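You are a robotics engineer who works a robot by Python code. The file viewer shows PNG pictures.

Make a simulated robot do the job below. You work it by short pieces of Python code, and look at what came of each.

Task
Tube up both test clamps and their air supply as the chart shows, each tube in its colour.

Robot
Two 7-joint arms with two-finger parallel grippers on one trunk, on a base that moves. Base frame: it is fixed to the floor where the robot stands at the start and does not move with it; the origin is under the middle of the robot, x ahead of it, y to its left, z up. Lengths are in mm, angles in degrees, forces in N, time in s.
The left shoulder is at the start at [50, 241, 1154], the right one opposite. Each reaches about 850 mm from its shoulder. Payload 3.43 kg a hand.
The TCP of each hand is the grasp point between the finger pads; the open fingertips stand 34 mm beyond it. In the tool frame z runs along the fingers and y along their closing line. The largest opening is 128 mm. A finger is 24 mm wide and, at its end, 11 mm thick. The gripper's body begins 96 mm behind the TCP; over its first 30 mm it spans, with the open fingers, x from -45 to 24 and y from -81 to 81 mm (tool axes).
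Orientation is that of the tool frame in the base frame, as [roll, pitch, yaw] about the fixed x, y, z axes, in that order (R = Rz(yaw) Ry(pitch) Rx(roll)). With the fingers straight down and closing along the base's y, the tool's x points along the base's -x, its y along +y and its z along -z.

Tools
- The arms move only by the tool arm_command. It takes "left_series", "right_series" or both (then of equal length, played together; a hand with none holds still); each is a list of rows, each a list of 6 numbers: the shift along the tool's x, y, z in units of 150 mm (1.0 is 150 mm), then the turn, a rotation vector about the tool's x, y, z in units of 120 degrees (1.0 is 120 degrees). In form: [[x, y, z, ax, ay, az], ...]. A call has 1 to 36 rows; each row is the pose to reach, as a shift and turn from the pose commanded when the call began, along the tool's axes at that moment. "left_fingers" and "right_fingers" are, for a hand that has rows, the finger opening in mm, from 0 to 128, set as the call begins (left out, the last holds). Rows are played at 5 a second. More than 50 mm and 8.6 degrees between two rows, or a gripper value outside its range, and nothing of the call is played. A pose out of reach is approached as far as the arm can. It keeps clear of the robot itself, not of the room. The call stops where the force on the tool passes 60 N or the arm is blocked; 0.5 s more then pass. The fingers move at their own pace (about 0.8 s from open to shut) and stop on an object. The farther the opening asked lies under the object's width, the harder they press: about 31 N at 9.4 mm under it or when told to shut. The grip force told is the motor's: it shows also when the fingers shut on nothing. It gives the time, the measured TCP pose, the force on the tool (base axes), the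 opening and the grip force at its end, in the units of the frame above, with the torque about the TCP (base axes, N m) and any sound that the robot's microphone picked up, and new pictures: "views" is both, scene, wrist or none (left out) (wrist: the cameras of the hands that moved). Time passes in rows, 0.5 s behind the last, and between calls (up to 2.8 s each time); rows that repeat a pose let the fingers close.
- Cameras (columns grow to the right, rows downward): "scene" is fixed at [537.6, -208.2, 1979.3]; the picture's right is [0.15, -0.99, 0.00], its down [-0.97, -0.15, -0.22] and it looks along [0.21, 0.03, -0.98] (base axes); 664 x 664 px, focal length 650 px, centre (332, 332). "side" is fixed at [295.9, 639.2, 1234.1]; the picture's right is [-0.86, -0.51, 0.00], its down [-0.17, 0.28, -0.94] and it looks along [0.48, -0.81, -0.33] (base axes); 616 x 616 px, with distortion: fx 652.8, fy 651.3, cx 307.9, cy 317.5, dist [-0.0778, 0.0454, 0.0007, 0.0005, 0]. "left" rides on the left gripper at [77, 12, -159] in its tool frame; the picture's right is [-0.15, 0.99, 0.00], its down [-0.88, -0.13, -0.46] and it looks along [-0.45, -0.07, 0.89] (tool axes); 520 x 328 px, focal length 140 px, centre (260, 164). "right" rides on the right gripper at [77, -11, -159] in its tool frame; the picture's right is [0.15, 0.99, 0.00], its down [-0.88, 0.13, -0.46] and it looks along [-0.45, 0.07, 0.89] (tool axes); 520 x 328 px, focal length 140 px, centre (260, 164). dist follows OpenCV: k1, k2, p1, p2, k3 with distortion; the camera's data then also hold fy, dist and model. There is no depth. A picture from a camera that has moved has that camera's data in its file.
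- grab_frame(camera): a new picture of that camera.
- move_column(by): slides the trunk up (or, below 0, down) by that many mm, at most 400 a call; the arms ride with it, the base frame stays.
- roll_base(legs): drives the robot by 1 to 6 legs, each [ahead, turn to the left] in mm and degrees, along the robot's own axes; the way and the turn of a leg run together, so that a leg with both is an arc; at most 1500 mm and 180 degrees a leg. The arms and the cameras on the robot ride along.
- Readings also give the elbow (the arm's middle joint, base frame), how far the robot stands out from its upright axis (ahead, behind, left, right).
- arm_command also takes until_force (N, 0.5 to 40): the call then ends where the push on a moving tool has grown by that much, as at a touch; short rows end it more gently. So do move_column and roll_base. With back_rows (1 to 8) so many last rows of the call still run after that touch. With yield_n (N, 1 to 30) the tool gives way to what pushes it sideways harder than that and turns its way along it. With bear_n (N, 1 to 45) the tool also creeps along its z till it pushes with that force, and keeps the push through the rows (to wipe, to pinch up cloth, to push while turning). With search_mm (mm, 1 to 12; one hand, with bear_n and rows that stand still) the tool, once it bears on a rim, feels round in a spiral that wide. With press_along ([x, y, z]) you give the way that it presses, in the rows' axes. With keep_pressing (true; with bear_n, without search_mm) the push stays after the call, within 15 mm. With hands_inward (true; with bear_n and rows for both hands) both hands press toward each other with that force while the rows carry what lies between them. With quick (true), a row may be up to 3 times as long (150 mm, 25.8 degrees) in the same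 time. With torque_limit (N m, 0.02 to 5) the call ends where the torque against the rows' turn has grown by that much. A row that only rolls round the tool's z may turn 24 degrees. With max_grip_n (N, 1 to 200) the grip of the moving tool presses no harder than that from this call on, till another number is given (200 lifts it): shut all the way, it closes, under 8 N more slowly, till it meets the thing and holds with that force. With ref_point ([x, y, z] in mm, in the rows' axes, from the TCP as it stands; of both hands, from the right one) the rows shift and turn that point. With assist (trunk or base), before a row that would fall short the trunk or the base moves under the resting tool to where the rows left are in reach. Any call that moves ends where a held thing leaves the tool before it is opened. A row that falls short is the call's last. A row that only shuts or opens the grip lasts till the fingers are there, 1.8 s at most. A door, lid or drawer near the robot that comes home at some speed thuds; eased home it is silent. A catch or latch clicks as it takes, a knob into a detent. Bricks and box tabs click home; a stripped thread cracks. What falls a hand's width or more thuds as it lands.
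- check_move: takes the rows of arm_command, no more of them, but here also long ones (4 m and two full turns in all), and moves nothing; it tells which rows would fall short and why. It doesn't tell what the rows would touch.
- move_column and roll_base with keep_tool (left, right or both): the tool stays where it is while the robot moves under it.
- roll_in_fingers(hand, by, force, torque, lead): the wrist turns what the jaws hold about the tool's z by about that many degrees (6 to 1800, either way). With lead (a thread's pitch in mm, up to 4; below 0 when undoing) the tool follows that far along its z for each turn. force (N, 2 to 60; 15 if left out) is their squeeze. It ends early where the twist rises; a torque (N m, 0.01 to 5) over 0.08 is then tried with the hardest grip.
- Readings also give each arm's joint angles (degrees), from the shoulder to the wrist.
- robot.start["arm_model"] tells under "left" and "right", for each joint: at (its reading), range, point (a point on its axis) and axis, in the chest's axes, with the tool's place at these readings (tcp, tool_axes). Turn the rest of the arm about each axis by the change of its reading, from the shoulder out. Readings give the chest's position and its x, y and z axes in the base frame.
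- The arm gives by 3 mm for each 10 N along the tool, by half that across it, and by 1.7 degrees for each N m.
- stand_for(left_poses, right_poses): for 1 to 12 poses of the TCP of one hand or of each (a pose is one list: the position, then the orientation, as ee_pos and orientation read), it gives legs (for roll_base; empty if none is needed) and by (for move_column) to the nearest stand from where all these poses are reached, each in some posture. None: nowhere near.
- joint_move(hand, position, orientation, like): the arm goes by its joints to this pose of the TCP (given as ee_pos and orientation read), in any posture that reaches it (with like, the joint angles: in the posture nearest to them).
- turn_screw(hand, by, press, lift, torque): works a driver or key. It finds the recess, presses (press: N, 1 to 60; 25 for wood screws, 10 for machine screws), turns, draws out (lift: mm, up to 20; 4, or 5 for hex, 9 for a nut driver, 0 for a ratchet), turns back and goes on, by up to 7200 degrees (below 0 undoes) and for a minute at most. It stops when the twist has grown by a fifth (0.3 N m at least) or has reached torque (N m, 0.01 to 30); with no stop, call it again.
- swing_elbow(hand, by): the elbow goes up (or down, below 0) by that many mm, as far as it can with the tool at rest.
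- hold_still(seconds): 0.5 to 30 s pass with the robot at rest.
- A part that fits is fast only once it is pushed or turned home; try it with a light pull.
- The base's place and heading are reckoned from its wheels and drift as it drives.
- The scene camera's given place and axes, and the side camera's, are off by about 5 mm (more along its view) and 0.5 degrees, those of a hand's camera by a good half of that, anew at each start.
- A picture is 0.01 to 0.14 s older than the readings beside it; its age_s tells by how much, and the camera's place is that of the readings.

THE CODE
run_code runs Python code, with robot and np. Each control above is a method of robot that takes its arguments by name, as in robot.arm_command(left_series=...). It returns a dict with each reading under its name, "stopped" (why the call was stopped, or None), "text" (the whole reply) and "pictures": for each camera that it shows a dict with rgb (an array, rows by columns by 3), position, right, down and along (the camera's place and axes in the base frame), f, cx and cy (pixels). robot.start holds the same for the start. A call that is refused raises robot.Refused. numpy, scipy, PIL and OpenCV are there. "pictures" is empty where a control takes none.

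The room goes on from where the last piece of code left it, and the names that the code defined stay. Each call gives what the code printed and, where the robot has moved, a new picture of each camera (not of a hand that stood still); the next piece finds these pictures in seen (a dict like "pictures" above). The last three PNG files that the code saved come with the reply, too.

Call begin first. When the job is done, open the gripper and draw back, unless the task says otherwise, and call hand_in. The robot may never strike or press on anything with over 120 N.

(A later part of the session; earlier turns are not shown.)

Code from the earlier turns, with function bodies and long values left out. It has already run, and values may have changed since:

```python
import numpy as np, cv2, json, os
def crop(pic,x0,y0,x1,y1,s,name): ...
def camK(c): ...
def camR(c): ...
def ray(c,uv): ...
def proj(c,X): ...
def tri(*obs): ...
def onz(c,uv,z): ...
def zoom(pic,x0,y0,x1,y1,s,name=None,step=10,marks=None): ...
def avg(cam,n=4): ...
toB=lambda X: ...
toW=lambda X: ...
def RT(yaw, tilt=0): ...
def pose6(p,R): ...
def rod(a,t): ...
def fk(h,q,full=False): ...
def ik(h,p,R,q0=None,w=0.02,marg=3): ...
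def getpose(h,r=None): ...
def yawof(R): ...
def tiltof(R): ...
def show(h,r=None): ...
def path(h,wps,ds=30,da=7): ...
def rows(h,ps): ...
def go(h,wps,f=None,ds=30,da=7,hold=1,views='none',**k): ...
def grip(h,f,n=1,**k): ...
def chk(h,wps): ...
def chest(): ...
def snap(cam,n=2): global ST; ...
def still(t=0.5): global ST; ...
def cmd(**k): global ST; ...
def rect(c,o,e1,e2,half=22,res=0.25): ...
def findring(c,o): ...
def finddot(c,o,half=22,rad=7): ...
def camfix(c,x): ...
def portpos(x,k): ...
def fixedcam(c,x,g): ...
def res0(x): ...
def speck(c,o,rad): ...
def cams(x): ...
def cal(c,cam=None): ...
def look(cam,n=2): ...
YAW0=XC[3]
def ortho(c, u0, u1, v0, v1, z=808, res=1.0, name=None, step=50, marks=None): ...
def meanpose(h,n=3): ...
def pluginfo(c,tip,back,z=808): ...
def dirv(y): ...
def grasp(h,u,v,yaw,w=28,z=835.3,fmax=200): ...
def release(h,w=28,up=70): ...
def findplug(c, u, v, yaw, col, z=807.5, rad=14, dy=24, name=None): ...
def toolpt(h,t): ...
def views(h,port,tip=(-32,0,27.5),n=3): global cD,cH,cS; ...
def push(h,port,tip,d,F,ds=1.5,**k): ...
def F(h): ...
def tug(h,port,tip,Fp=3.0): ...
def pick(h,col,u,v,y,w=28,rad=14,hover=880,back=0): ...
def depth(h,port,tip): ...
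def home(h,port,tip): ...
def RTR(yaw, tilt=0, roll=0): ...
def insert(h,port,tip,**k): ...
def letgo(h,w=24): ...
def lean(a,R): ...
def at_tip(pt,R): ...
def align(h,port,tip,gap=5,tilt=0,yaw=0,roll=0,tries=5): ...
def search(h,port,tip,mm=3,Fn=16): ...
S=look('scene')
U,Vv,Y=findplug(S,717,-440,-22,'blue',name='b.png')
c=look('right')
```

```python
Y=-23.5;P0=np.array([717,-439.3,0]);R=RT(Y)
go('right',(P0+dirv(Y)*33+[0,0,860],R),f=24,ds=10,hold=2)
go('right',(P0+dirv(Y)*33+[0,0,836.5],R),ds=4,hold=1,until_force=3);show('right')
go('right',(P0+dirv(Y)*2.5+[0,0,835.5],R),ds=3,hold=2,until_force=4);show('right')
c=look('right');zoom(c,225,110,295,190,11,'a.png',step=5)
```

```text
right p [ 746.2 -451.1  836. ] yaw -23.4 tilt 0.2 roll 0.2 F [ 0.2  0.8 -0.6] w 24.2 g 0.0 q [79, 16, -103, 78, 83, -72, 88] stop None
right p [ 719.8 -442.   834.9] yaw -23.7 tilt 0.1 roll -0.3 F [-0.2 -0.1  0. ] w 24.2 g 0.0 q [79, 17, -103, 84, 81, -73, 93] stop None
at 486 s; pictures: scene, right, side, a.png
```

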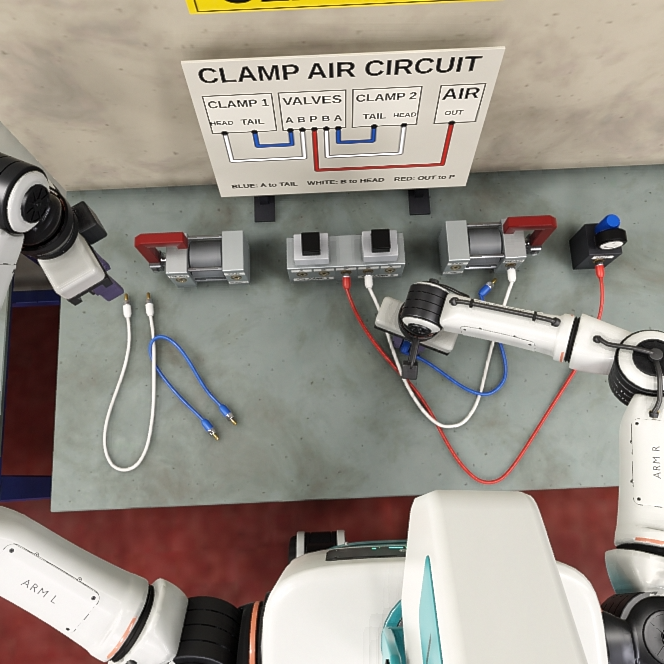

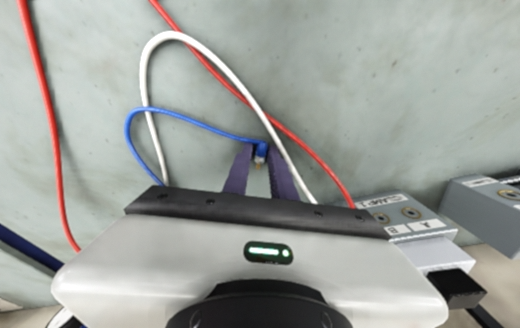

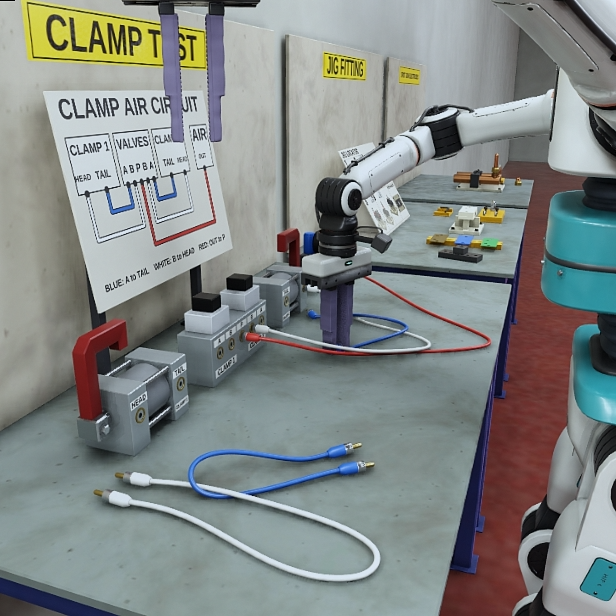

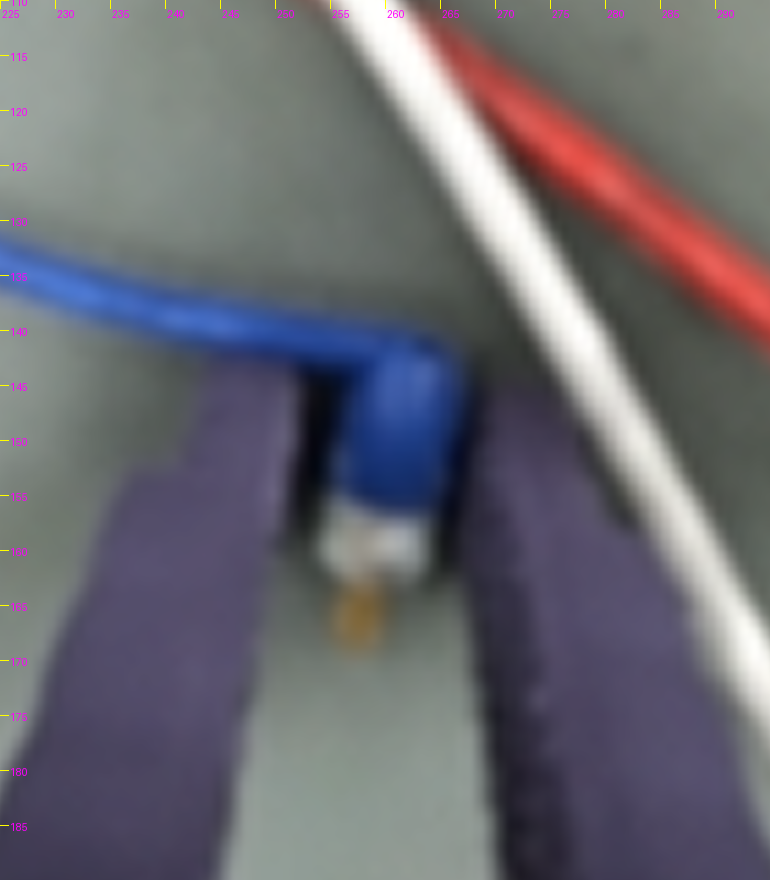

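```python
p,R=getpose('right');go('right',(p-dirv(Y)*1.5+[0.5,1.2,0],R),hold=2)
grip('right',0,n=6,max_grip_n=200);show('right');p,R=getpose('right')
go('right',[(p+[8,-10,6],R),(p+[20,-15,35],R),([770,-435,880],RT(0)),([795,-413,879],RT(YAW0))],ds=8,hold=3);show('right')
views('right','A2',(-29,0,28))
```

```text
right p [ 719.2 -440.4  835.5] yaw -23.7 tilt -0.0 roll -0.3 F [-0.2 -1.   0.2] w 12.5 g 30.5 q [79, 16, -103, 84, 81, -73, 94] stop None
right p [ 793.6 -412.4  877. ] yaw 0.1 tilt 0.2 roll 0.3 F [-0.5  1.  -0.3] w 12.5 g 30.9 q [82, 6, -99, 62, 88, -78, 56] stop None
right pred tip [256.4 168.6] port [253.7 182.9]
side pred tip [274.8 322.7] port [261.  320.3]
scene pred tip [389.9 284.3] port [389.6 270. ]
at 492 s; pictures: scene, right, side, a.png
```

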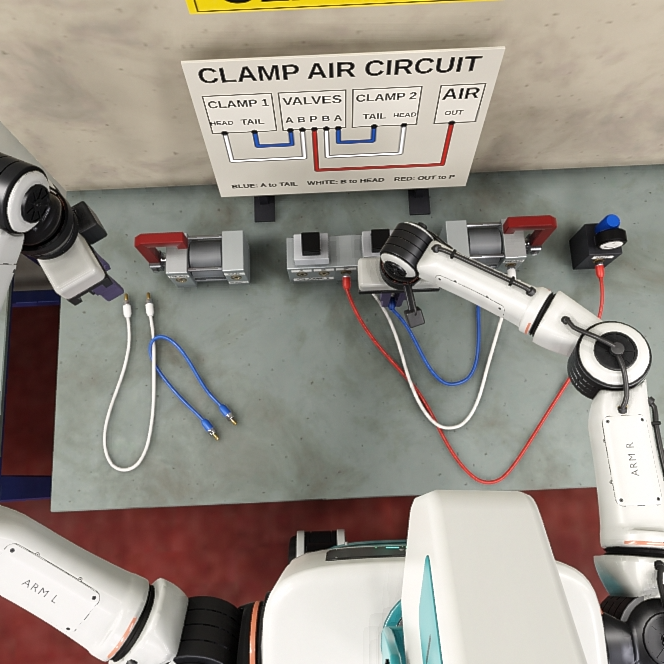

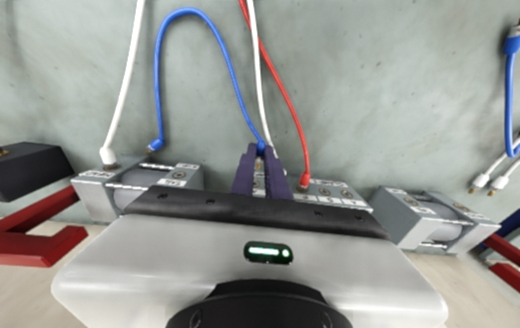

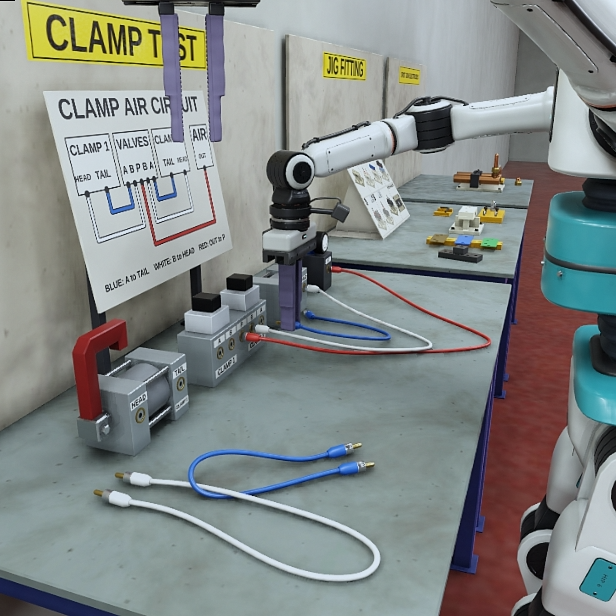

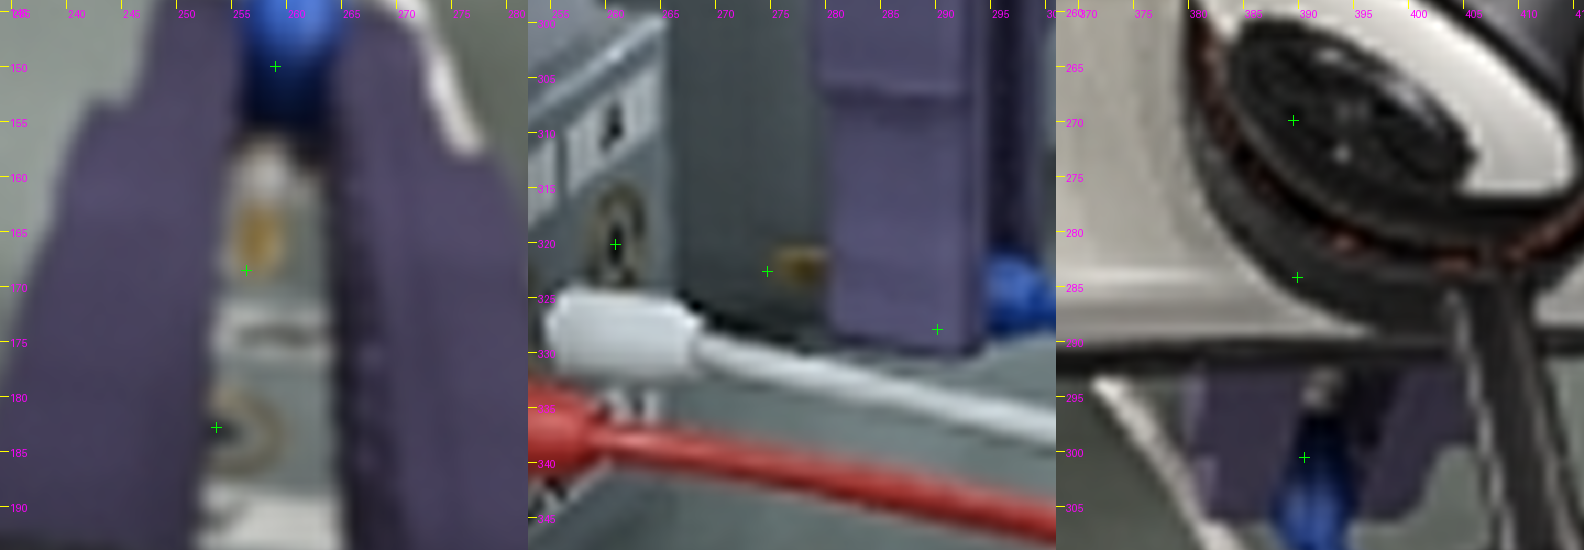

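```python
TIP=(-28,0.6,27.4)
ok=insert('right','A2',TIP)
views('right','A2',TIP)
```

```text
align err [-0.3  0.7 -0.1] 2
right p [ 817.3 -413.1  877.5] yaw 0.4 tilt -0.3 roll 0.0 F [-1.3  1.1 -1.3] w 12.5 g 31.3 q [82, 2, -98, 52, 88, -79, 49] stop None
  >> ["stopped in row 19 (right hand): the force on the tool changed by as much as was asked; the commanded pose now lies on the row's line, as far along as the tool got"]
tip-port [ 8.   1.6 -0.2]
right p [ 829.7 -412.3  877.5] yaw 0.6 tilt -0.6 roll -0.1 F [0.  0.  0.5] w 12.5 g 30.8 q [81, -1, -97, 44, 89, -80, 44] stop stopped in row 19 (right hand): the force on the tool changed by as much as was asked; the commanded pose now lies on the row's line, as far along as the tool got
  >> ['heard: snap']
tip-port [15.3  2.1  0.5]
right p [ 837.4 -411.6  878.6] yaw 0.4 tilt -1.4 roll -0.4 F [-13.3  -3.6   2. ] w 12.5 g 30.6 q [80, -4, -96, 37, 89, -80, 41] stop None
snap True
  depth 15.3 [-5.8 -1.6  1.1]
  depth 15.3 [-2.9  0.1 -0.2]
  depth 15.2 [ 0.   0.7 -1.4]
  depth 14.3 [ 2.8  0.5 -3.1]
  depth 14.3 [ 4.   0.8 -1.9]
holds True
right pred tip [256.4 168.6] port [257.8 160.6]
side pred tip [253.6 319.7] port [261.  320.3]
scene pred tip [389.1 262.7] port [389.6 270. ]
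at 508 s; pictures: scene, right, side, a.png
```

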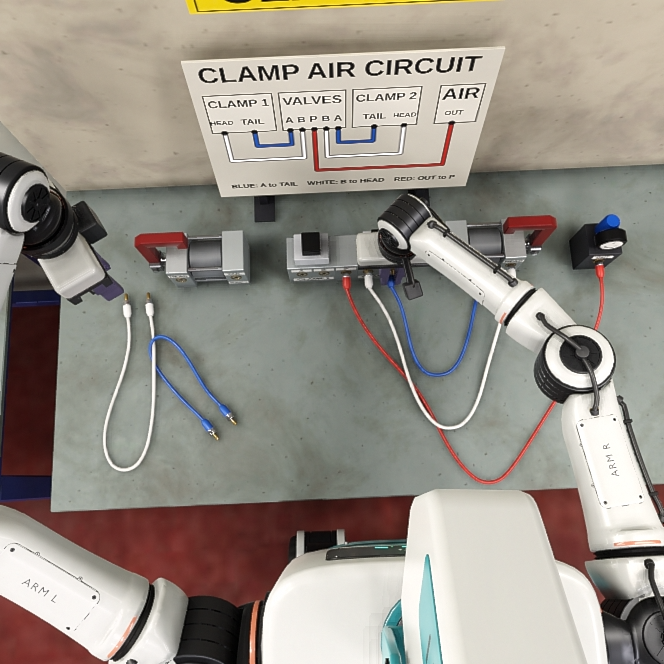

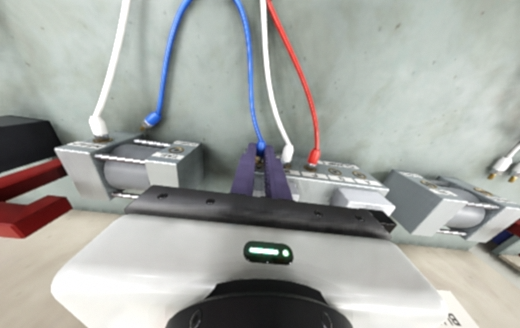

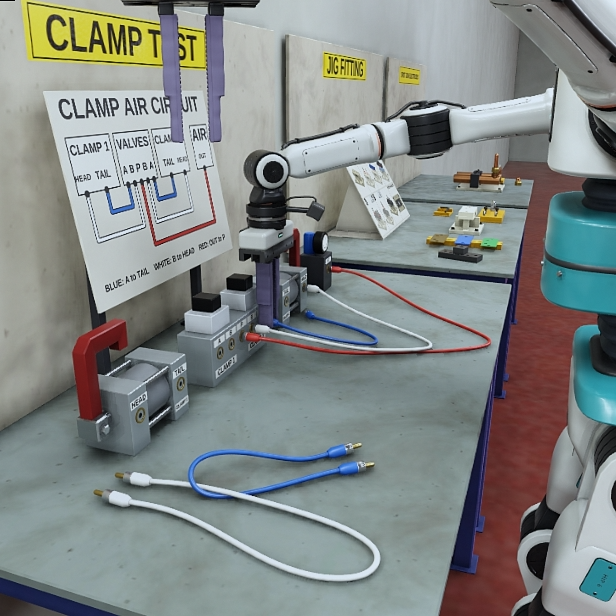

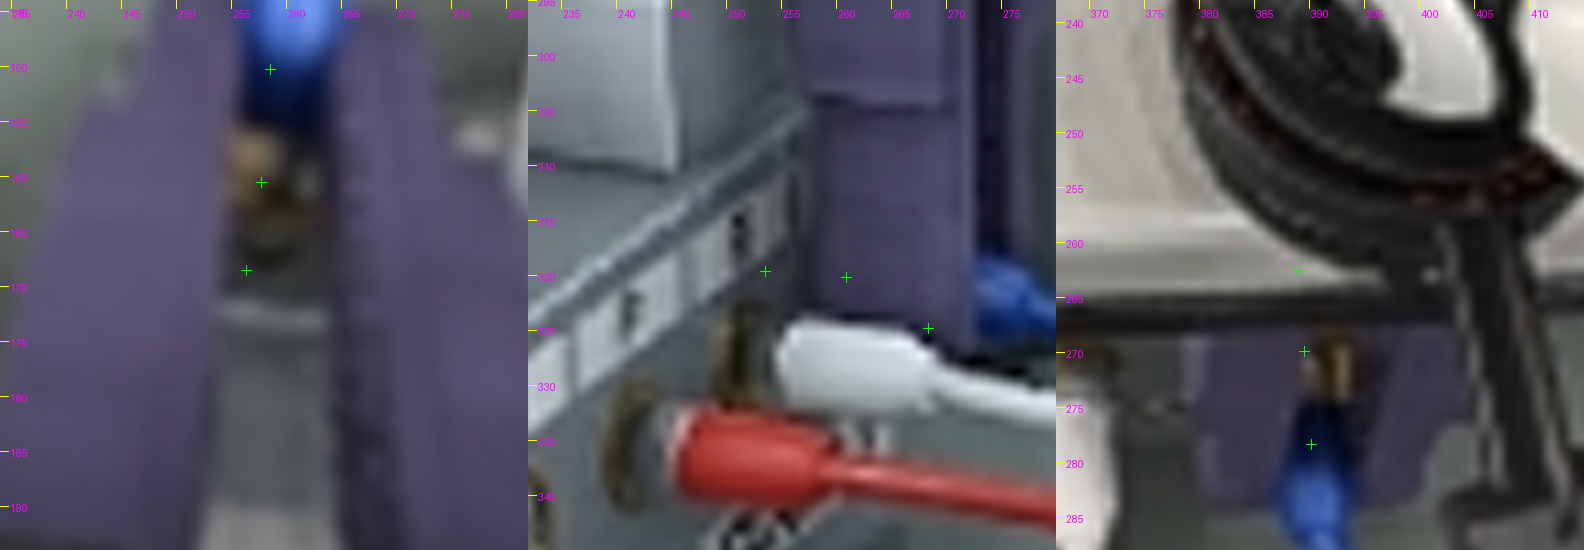

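```python
letgo('right')
go('right',[([700,-600,1000],RT(0)),([620,-850,1000],RT(0))],hold=1)
S=look('scene');D=look('side');ortho(S,640,880,-700,-360,807.5,0.3,'a.png',step=20);zoom(D,270,280,350,340,14,'b.png',step=5)
```

```text
at 516 s; pictures: scene, right, side, a.png, b.png
```

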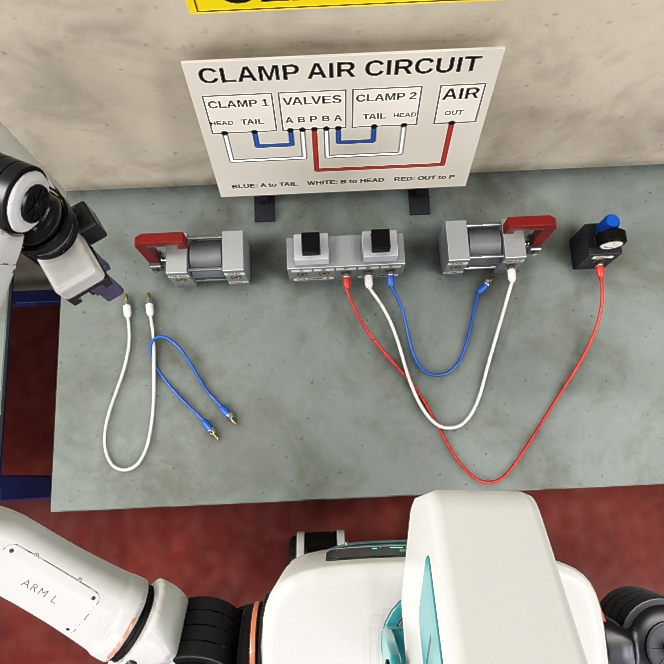

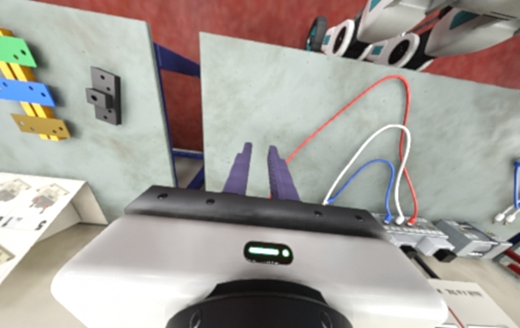

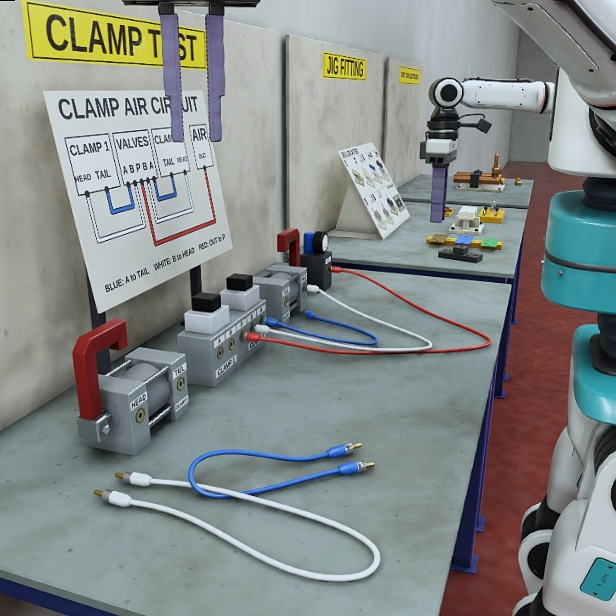

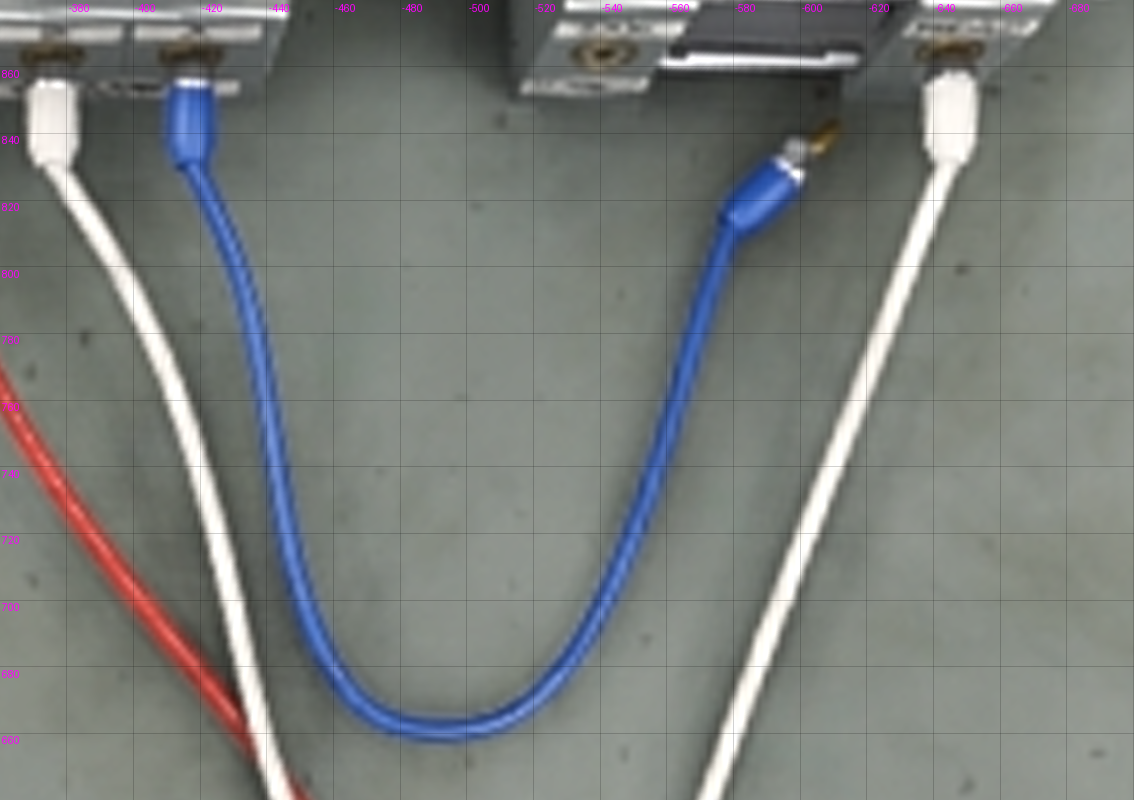

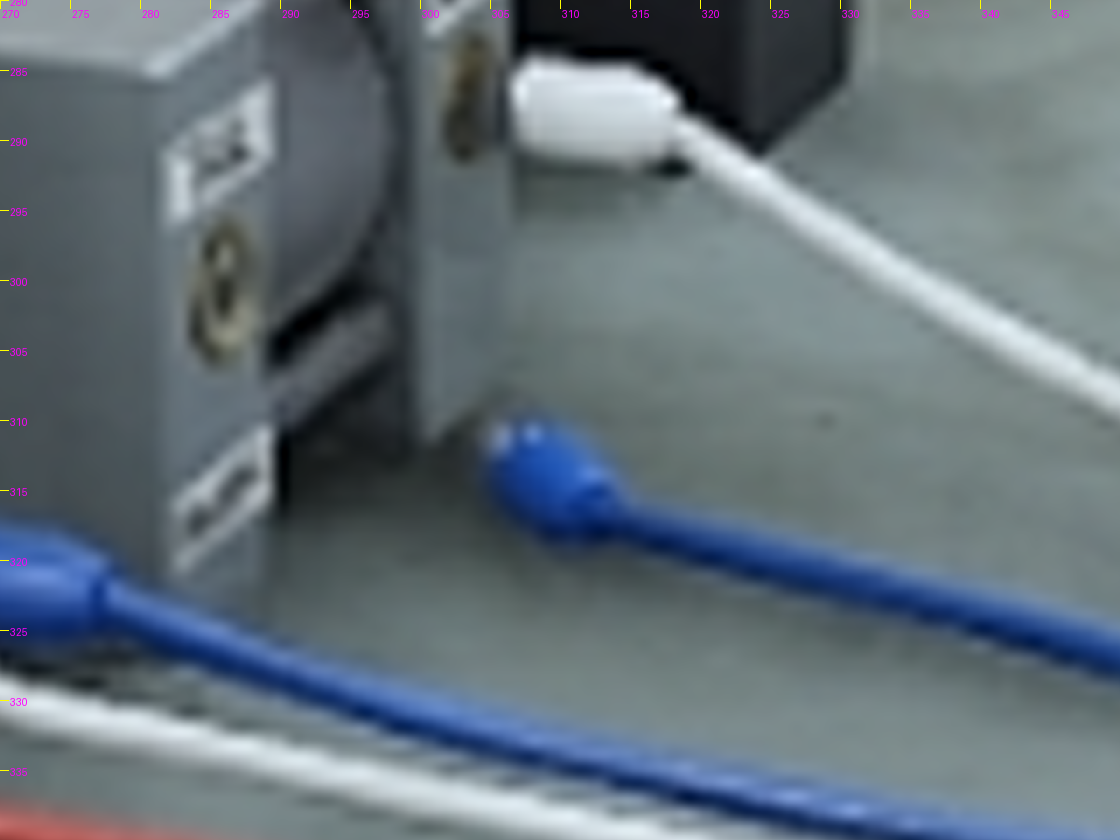

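```python
go('right',[([700,-650,970],RT(-10)),([768,-563,900],RT(-15))],f=24,hold=1)
grasp('right',768,-563,-15,w=24,z=835,fmax=12)
go('right',[([745,-535,838],RT(-15)),([700,-530,838],RT(-5)),([700,-530,836],RT(-5))],ds=5,hold=2);show('right')
grip('right',22,n=3);go('right',[([700,-530,900],RT(-5)),([620,-850,1000],RT(0))],hold=1)
S=look('scene');D=look('side');ortho(S,580,880,-700,-360,807.5,0.35,'a.png',step=20);zoom(D,270,280,400,370,9,'b.png',step=5)
```

```text
right p [ 766.6 -563.4  834.8] yaw -15.1 tilt 0.1 roll 0.1 F [-0.6 -0.4  0.5] w 23.9 g 0.7 q [77, 31, -99, 81, 81, -73, 67] stop None
right p [ 766.7 -563.   834.9] yaw -15.1 tilt 0.3 roll -0.4 F [-0.4 -0.7  0.2] w 5.4 g 12.9 q [77, 31, -99, 81, 81, -73, 67] stop None
right p [ 701.2 -531.4  835.5] yaw -4.6 tilt -0.1 roll 0.1 F [ 1.2 -0.1  0.2] w 5.4 g 13.5 q [78, 33, -102, 97, 77, -73, 71] stop None
at 534 s; pictures: scene, side, a.png, b.png
```

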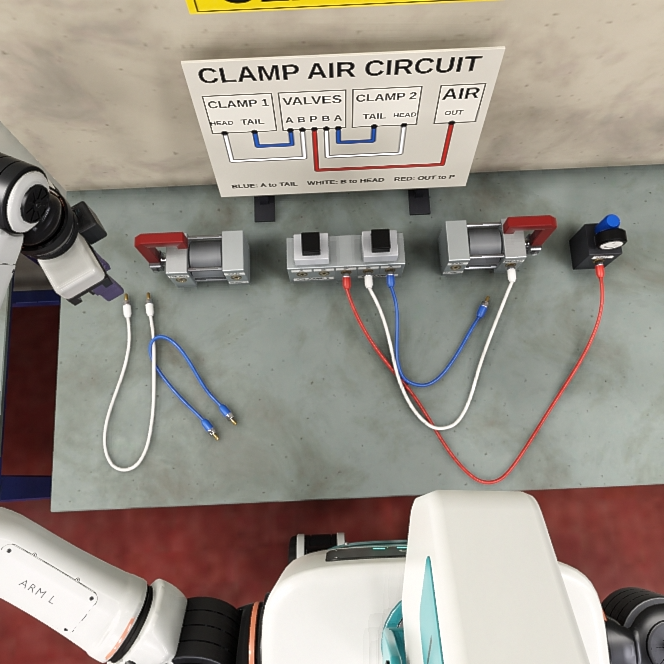

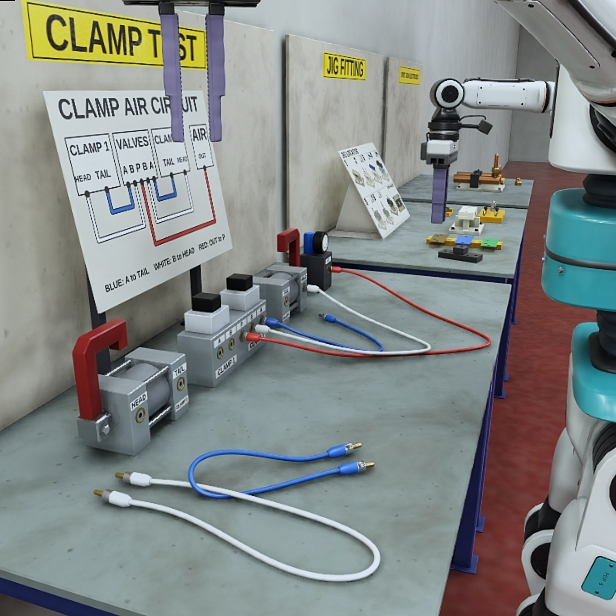

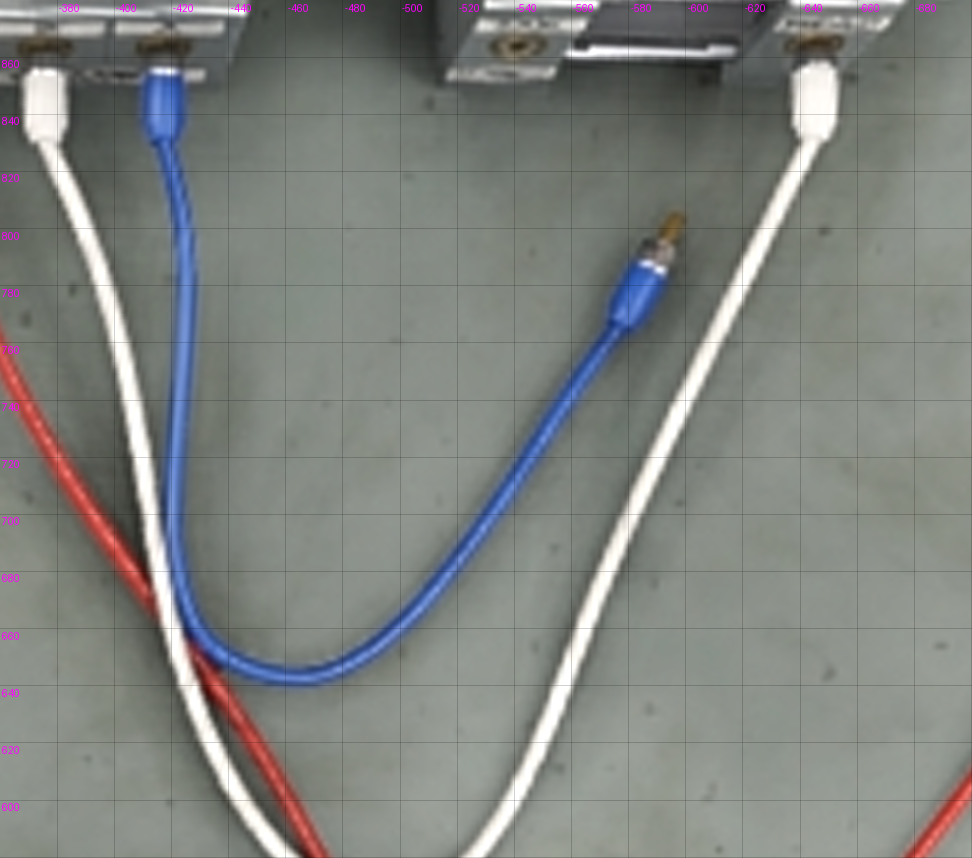

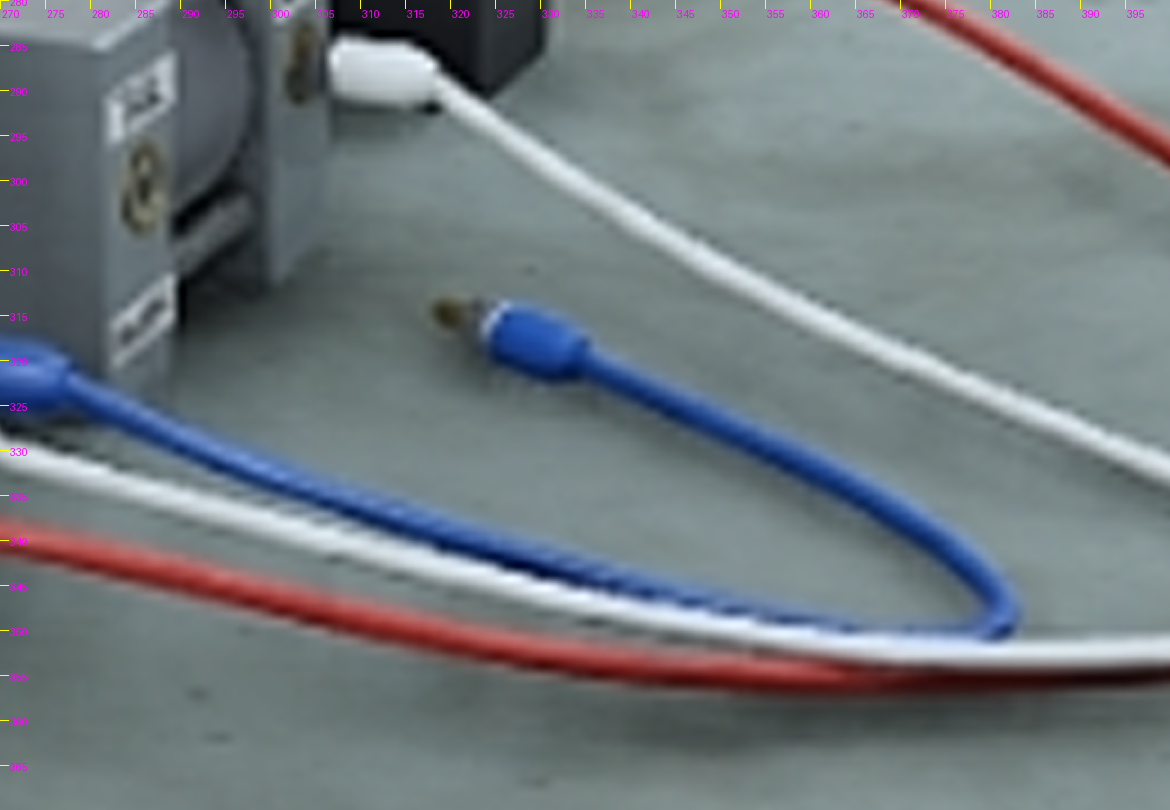

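```python
go('right',([700,-650,970],RT(-15)))
p,Y=pick('right','blue',777,-583,-27,w=22)
go('right',[(p+[0,8,15],RT(Y)),([780,-550,880],RT(-5)),([795,-533,879],RT(YAW0))],ds=10,hold=3);show('right')
views('right','T2',(-32,0,28))
```

```text
plug 777.5 -583.0 yaw -28 score 2056
plug 778.5 -583.0 yaw -28 score 1841
  >> ["stopped in row 5 (right hand): the force on the tool changed by as much as was asked; the commanded pose now lies on the row's line, as far along as the tool got"]
right p [ 780.6 -585.3  842.9] yaw -27.8 tilt 0.3 roll -0.4 F [ 1.6 -0.6  2.8] w 22.6 g 0.0 q [75, 32, -94, 78, 80, -76, 75] stop stopped in row 5 (right hand): the force on the tool changed by as much as was asked; the commanded pose now lies on the row's line, as far along as the tool got
Traceback (most recent call last):
  File "code65", line 3, in <module>
    p,Y=pick('right','blue',777,-583,-27,w=22)
        ~~~~^^^^^^^^^^^^^^^^^^^^^^^^^^^^^^^^^^
  File "code40", line 7, in pick
    grasp(h,(U+2*U2)/3-d[0],(Vv+2*V2)/3-d[1],Y,w=w)
    ~~~~~^^^^^^^^^^^^^^^^^^^^^^^^^^^^^^^^^^^^^^^^^^
  File "code32", line 6, in grasp
    if ST['stopped']:show(h);raise RuntimeError('touched early')
                             ^^^^^^^^^^^^^^^^^^^^^^^^^^^^^^^^^^^
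RuntimeError: touched early
at 540 s; pictures: scene, right, side, c.png
```

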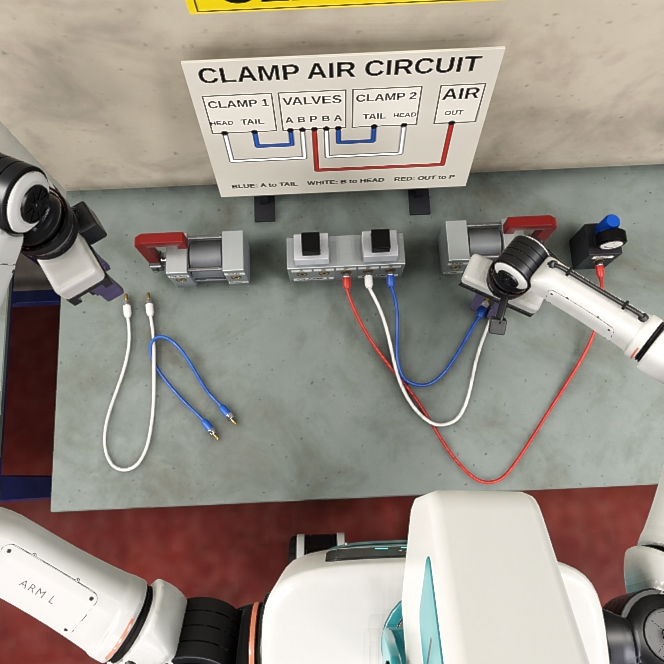

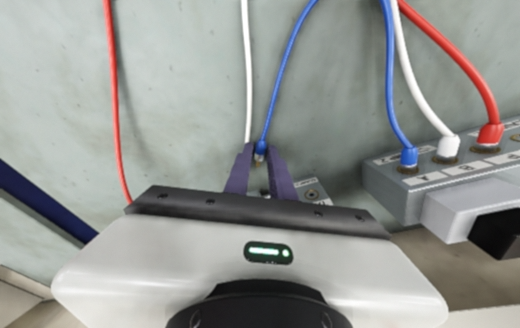

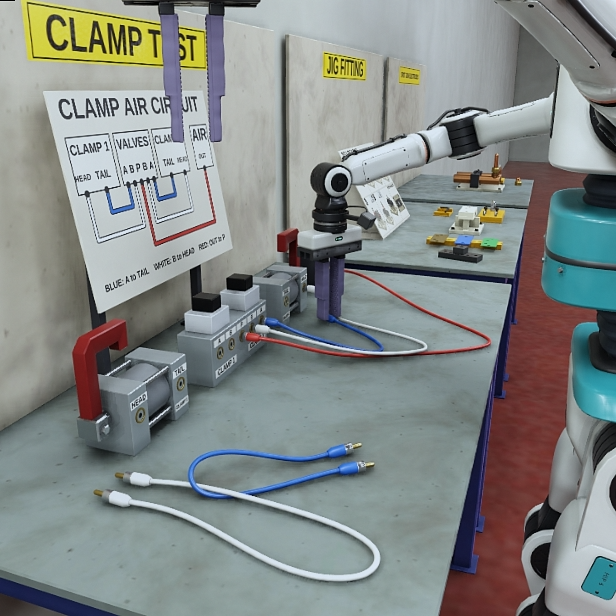

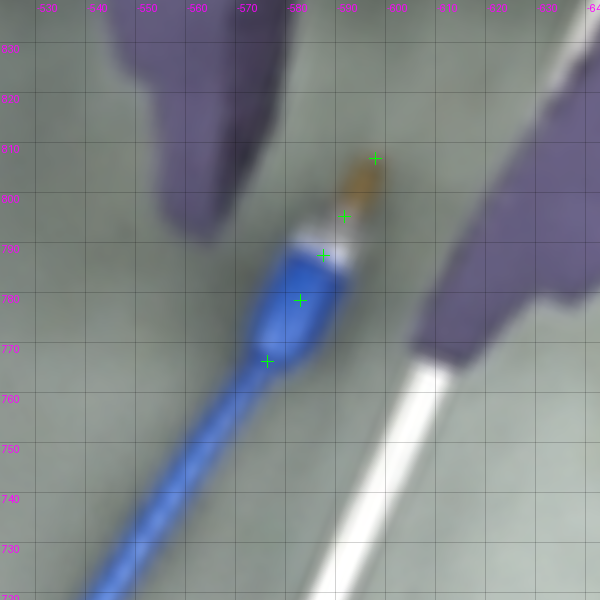

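```python
Y=-28;R=RT(Y);P0=np.array([778.2,-583,0]);L=dirv(Y+90)
go('right',[(P0+[0,0,880],R),(P0+L*18+[0,0,880],R),(P0+L*18+[0,0,851],R),(P0+[0,0,851],R)],f=22,ds=5,hold=2);show('right')
c=look('right');zoom(c,225,110,295,190,11,'a.png',step=5)
print(findplug(c,778,-583,-28,'blue',rad=8,dy=8,name='c.png'))
```

```text
right p [ 778.3 -582.   850.2] yaw -27.9 tilt 0.0 roll 0.1 F [ 0.8 -0.3 -0.8] w 22.6 g 0.1 q [76, 33, -94, 80, 80, -76, 76] stop None
plug 776.5 -583.0 yaw -29 score 1997
(776.5, -583.0, -29.0)
at 545 s; pictures: scene, right, side, a.png, c.png
```

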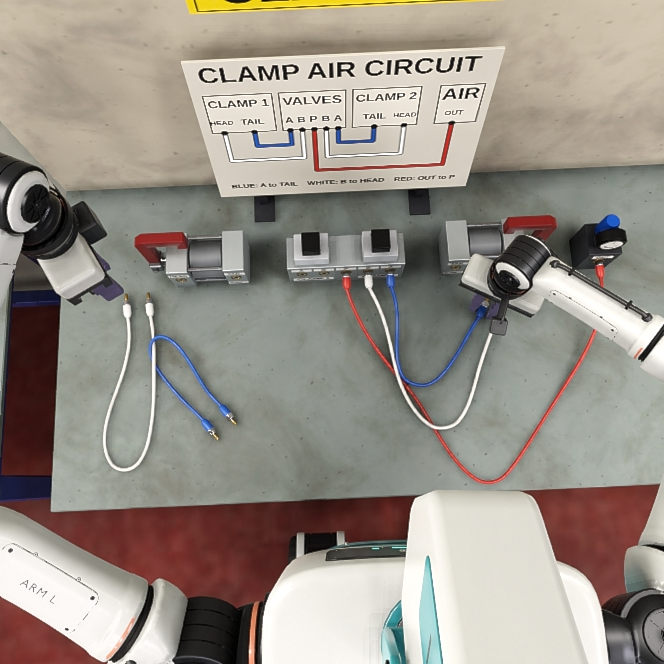

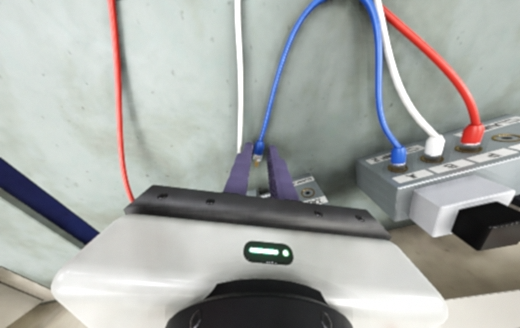

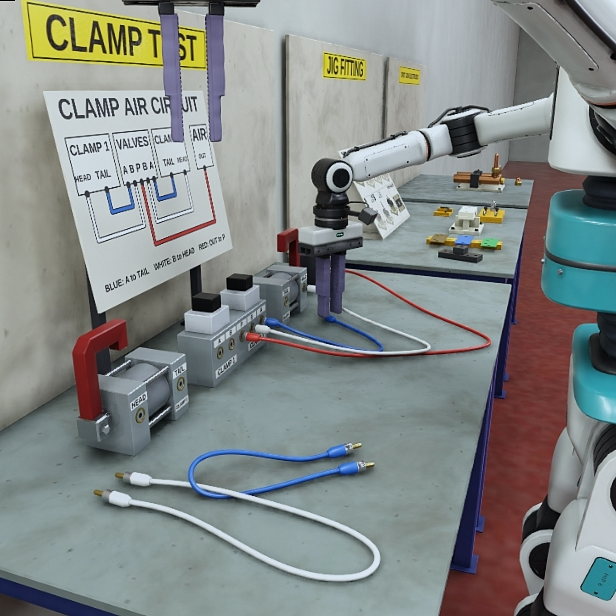

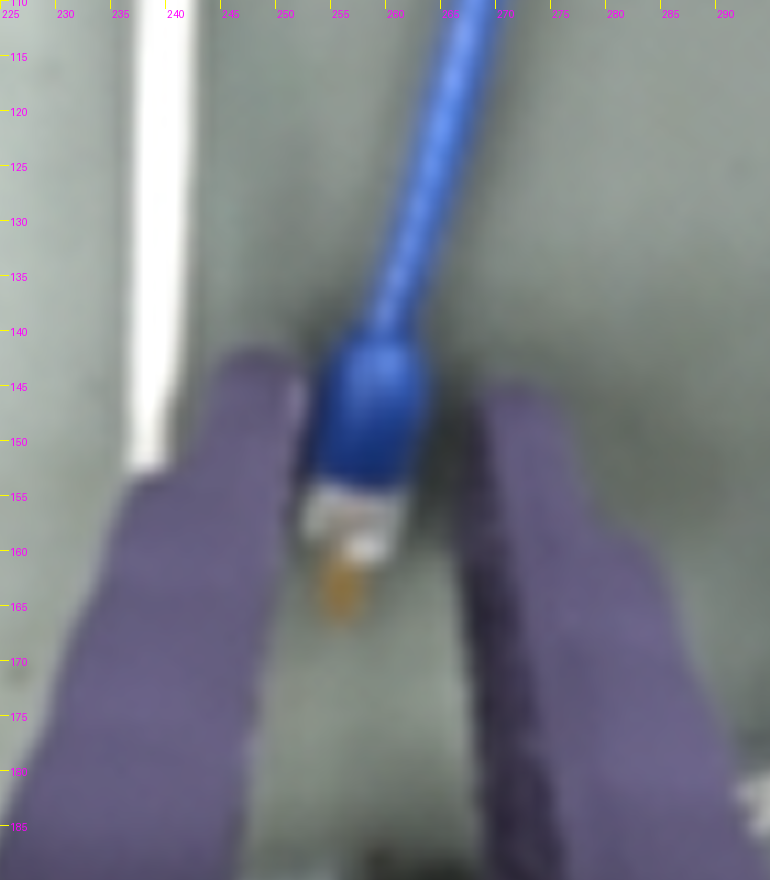

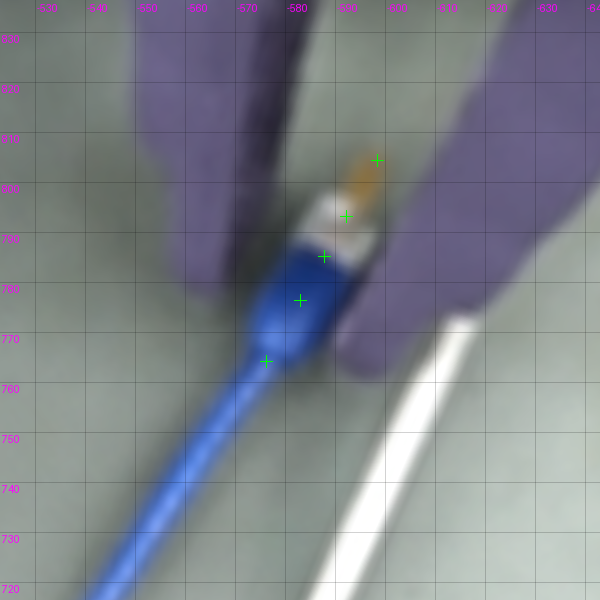

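```python
go('right',([777,-583,835.3],R),ds=2.5,hold=2,until_force=3);show('right')
grip('right',0,n=6,max_grip_n=200);show('right');p,R=getpose('right')
go('right',[(p+[0,10,12],R),([780,-550,880],RT(-5)),([795,-533,879],RT(YAW0))],ds=10,hold=3);show('right')
views('right','T2',(-32,0,28))
```

```text
right p [ 777.4 -582.1  836. ] yaw -28.5 tilt -0.0 roll 0.2 F [-0.6 -0.8  1. ] w 22.6 g 0.1 q [75, 33, -94, 79, 80, -75, 76] stop None
right p [ 777.4 -582.1  835.9] yaw -28.5 tilt -0.0 roll 0.2 F [ 0.5  0.4 -0.6] w 13.2 g 31.2 q [74, 33, -94, 79, 80, -75, 76] stop None
right p [ 794.5 -534.6  880.1] yaw 0.5 tilt 0.1 roll -0.2 F [ 0.  -0.5  0.4] w 13.2 g 30.7 q [79, 26, -93, 74, 82, -80, 49] stop None
right pred tip [256.1 171.1] port [255.  182.9]
side pred tip [297.6 300.9] port [285.9 300.8]
scene pred tip [457.5 279.1] port [455.5 267. ]
at 551 s; pictures: scene, right, side, a.png
```

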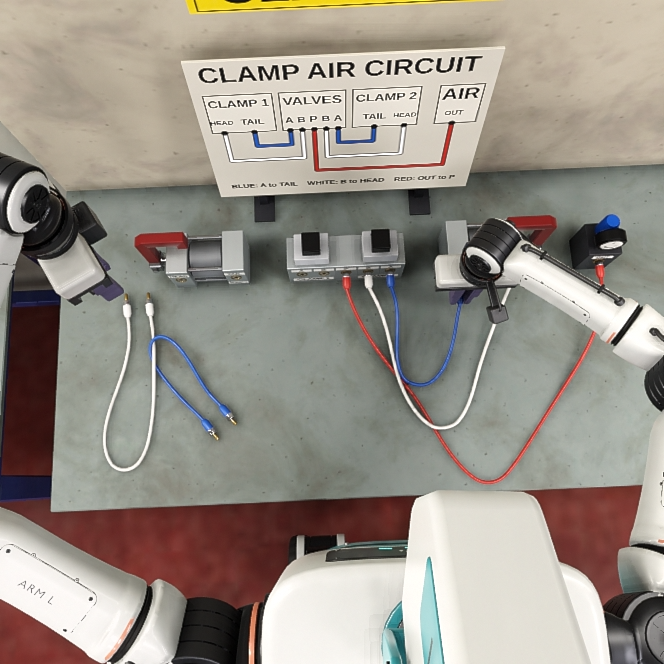

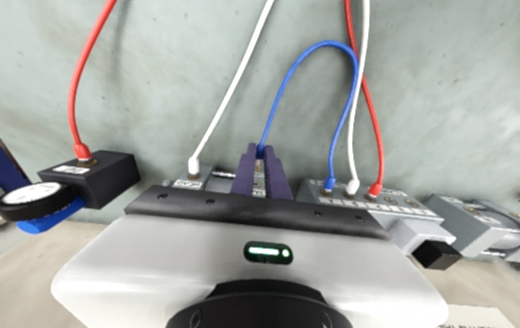

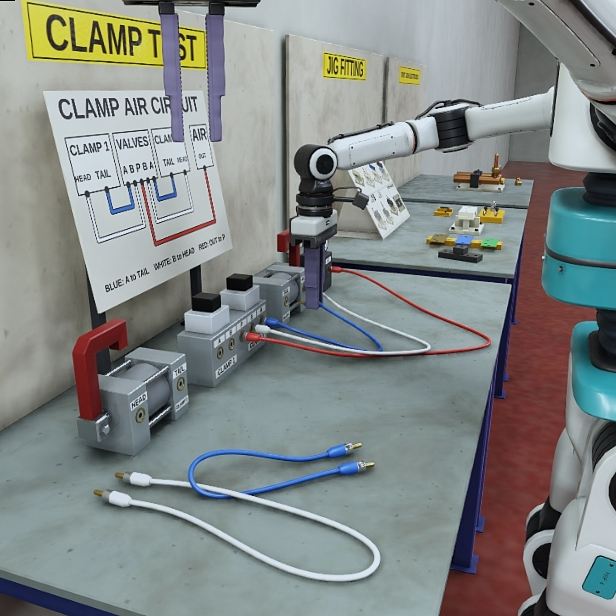

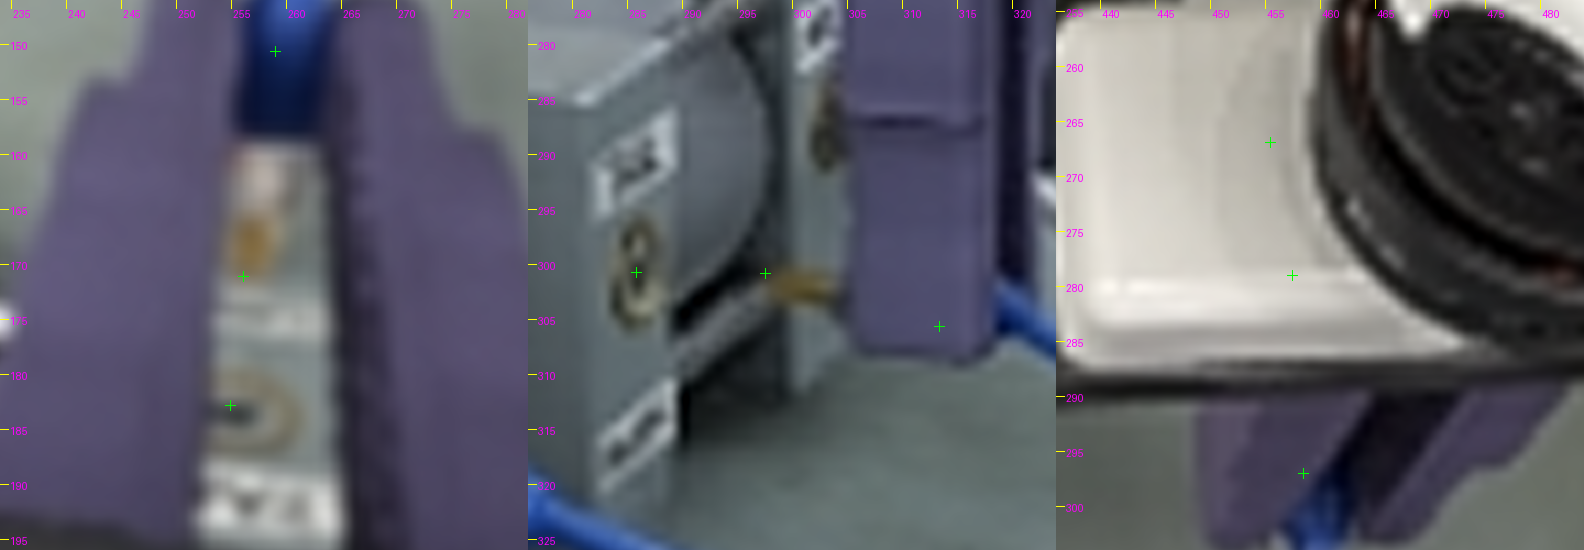

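```python
TIP=(-31.5,0,28.7)
ok=insert('right','T2',TIP)
views('right','T2',TIP)
```

```text
align err [-0.   0.9 -0.1] 1
right p [ 814.9 -532.4  878.9] yaw 0.4 tilt -0.4 roll -0.0 F [ 0.  -0.3  0.3] w 13.2 g 31.4 q [78, 22, -92, 66, 83, -80, 45] stop None
  >> ["stopped in row 17 (right hand): the force on the tool changed by as much as was asked; the commanded pose now lies on the row's line, as far along as the tool got"]
tip-port [ 7.5 -1.1 -1.2]
right p [ 826.6 -534.5  878. ] yaw 0.5 tilt -0.8 roll 0.1 F [ 0.4 -0.2 -0.2] w 13.2 g 30.9 q [78, 20, -92, 62, 84, -81, 42] stop stopped in row 17 (right hand): the force on the tool changed by as much as was asked; the commanded pose now lies on the row's line, as far along as the tool got
  >> ['heard: snap']
tip-port [13.6 -1.5 -0.5]
right p [ 833.  -534.7  879. ] yaw 0.4 tilt -1.4 roll -0.1 F [-14.   -0.1   2.1] w 13.2 g 31.5 q [78, 18, -91, 57, 84, -81, 40] stop None
snap True
  depth 13.6 [-8.9 -0.5  3.1]
  depth 13.6 [-2.4 -0.2  2.1]
  depth 13.6 [-0.2 -0.5  2.2]
  depth 13.7 [2.  0.6 2.5]
  depth 13.6 [4.1 0.2 0.8]
holds True
right pred tip [256.3 171.4] port [257.3 163.6]
side pred tip [279.3 299.8] port [285.9 300.8]
scene pred tip [454.7 259.8] port [455.5 267. ]
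at 566 s; pictures: scene, right, side, a.png
```

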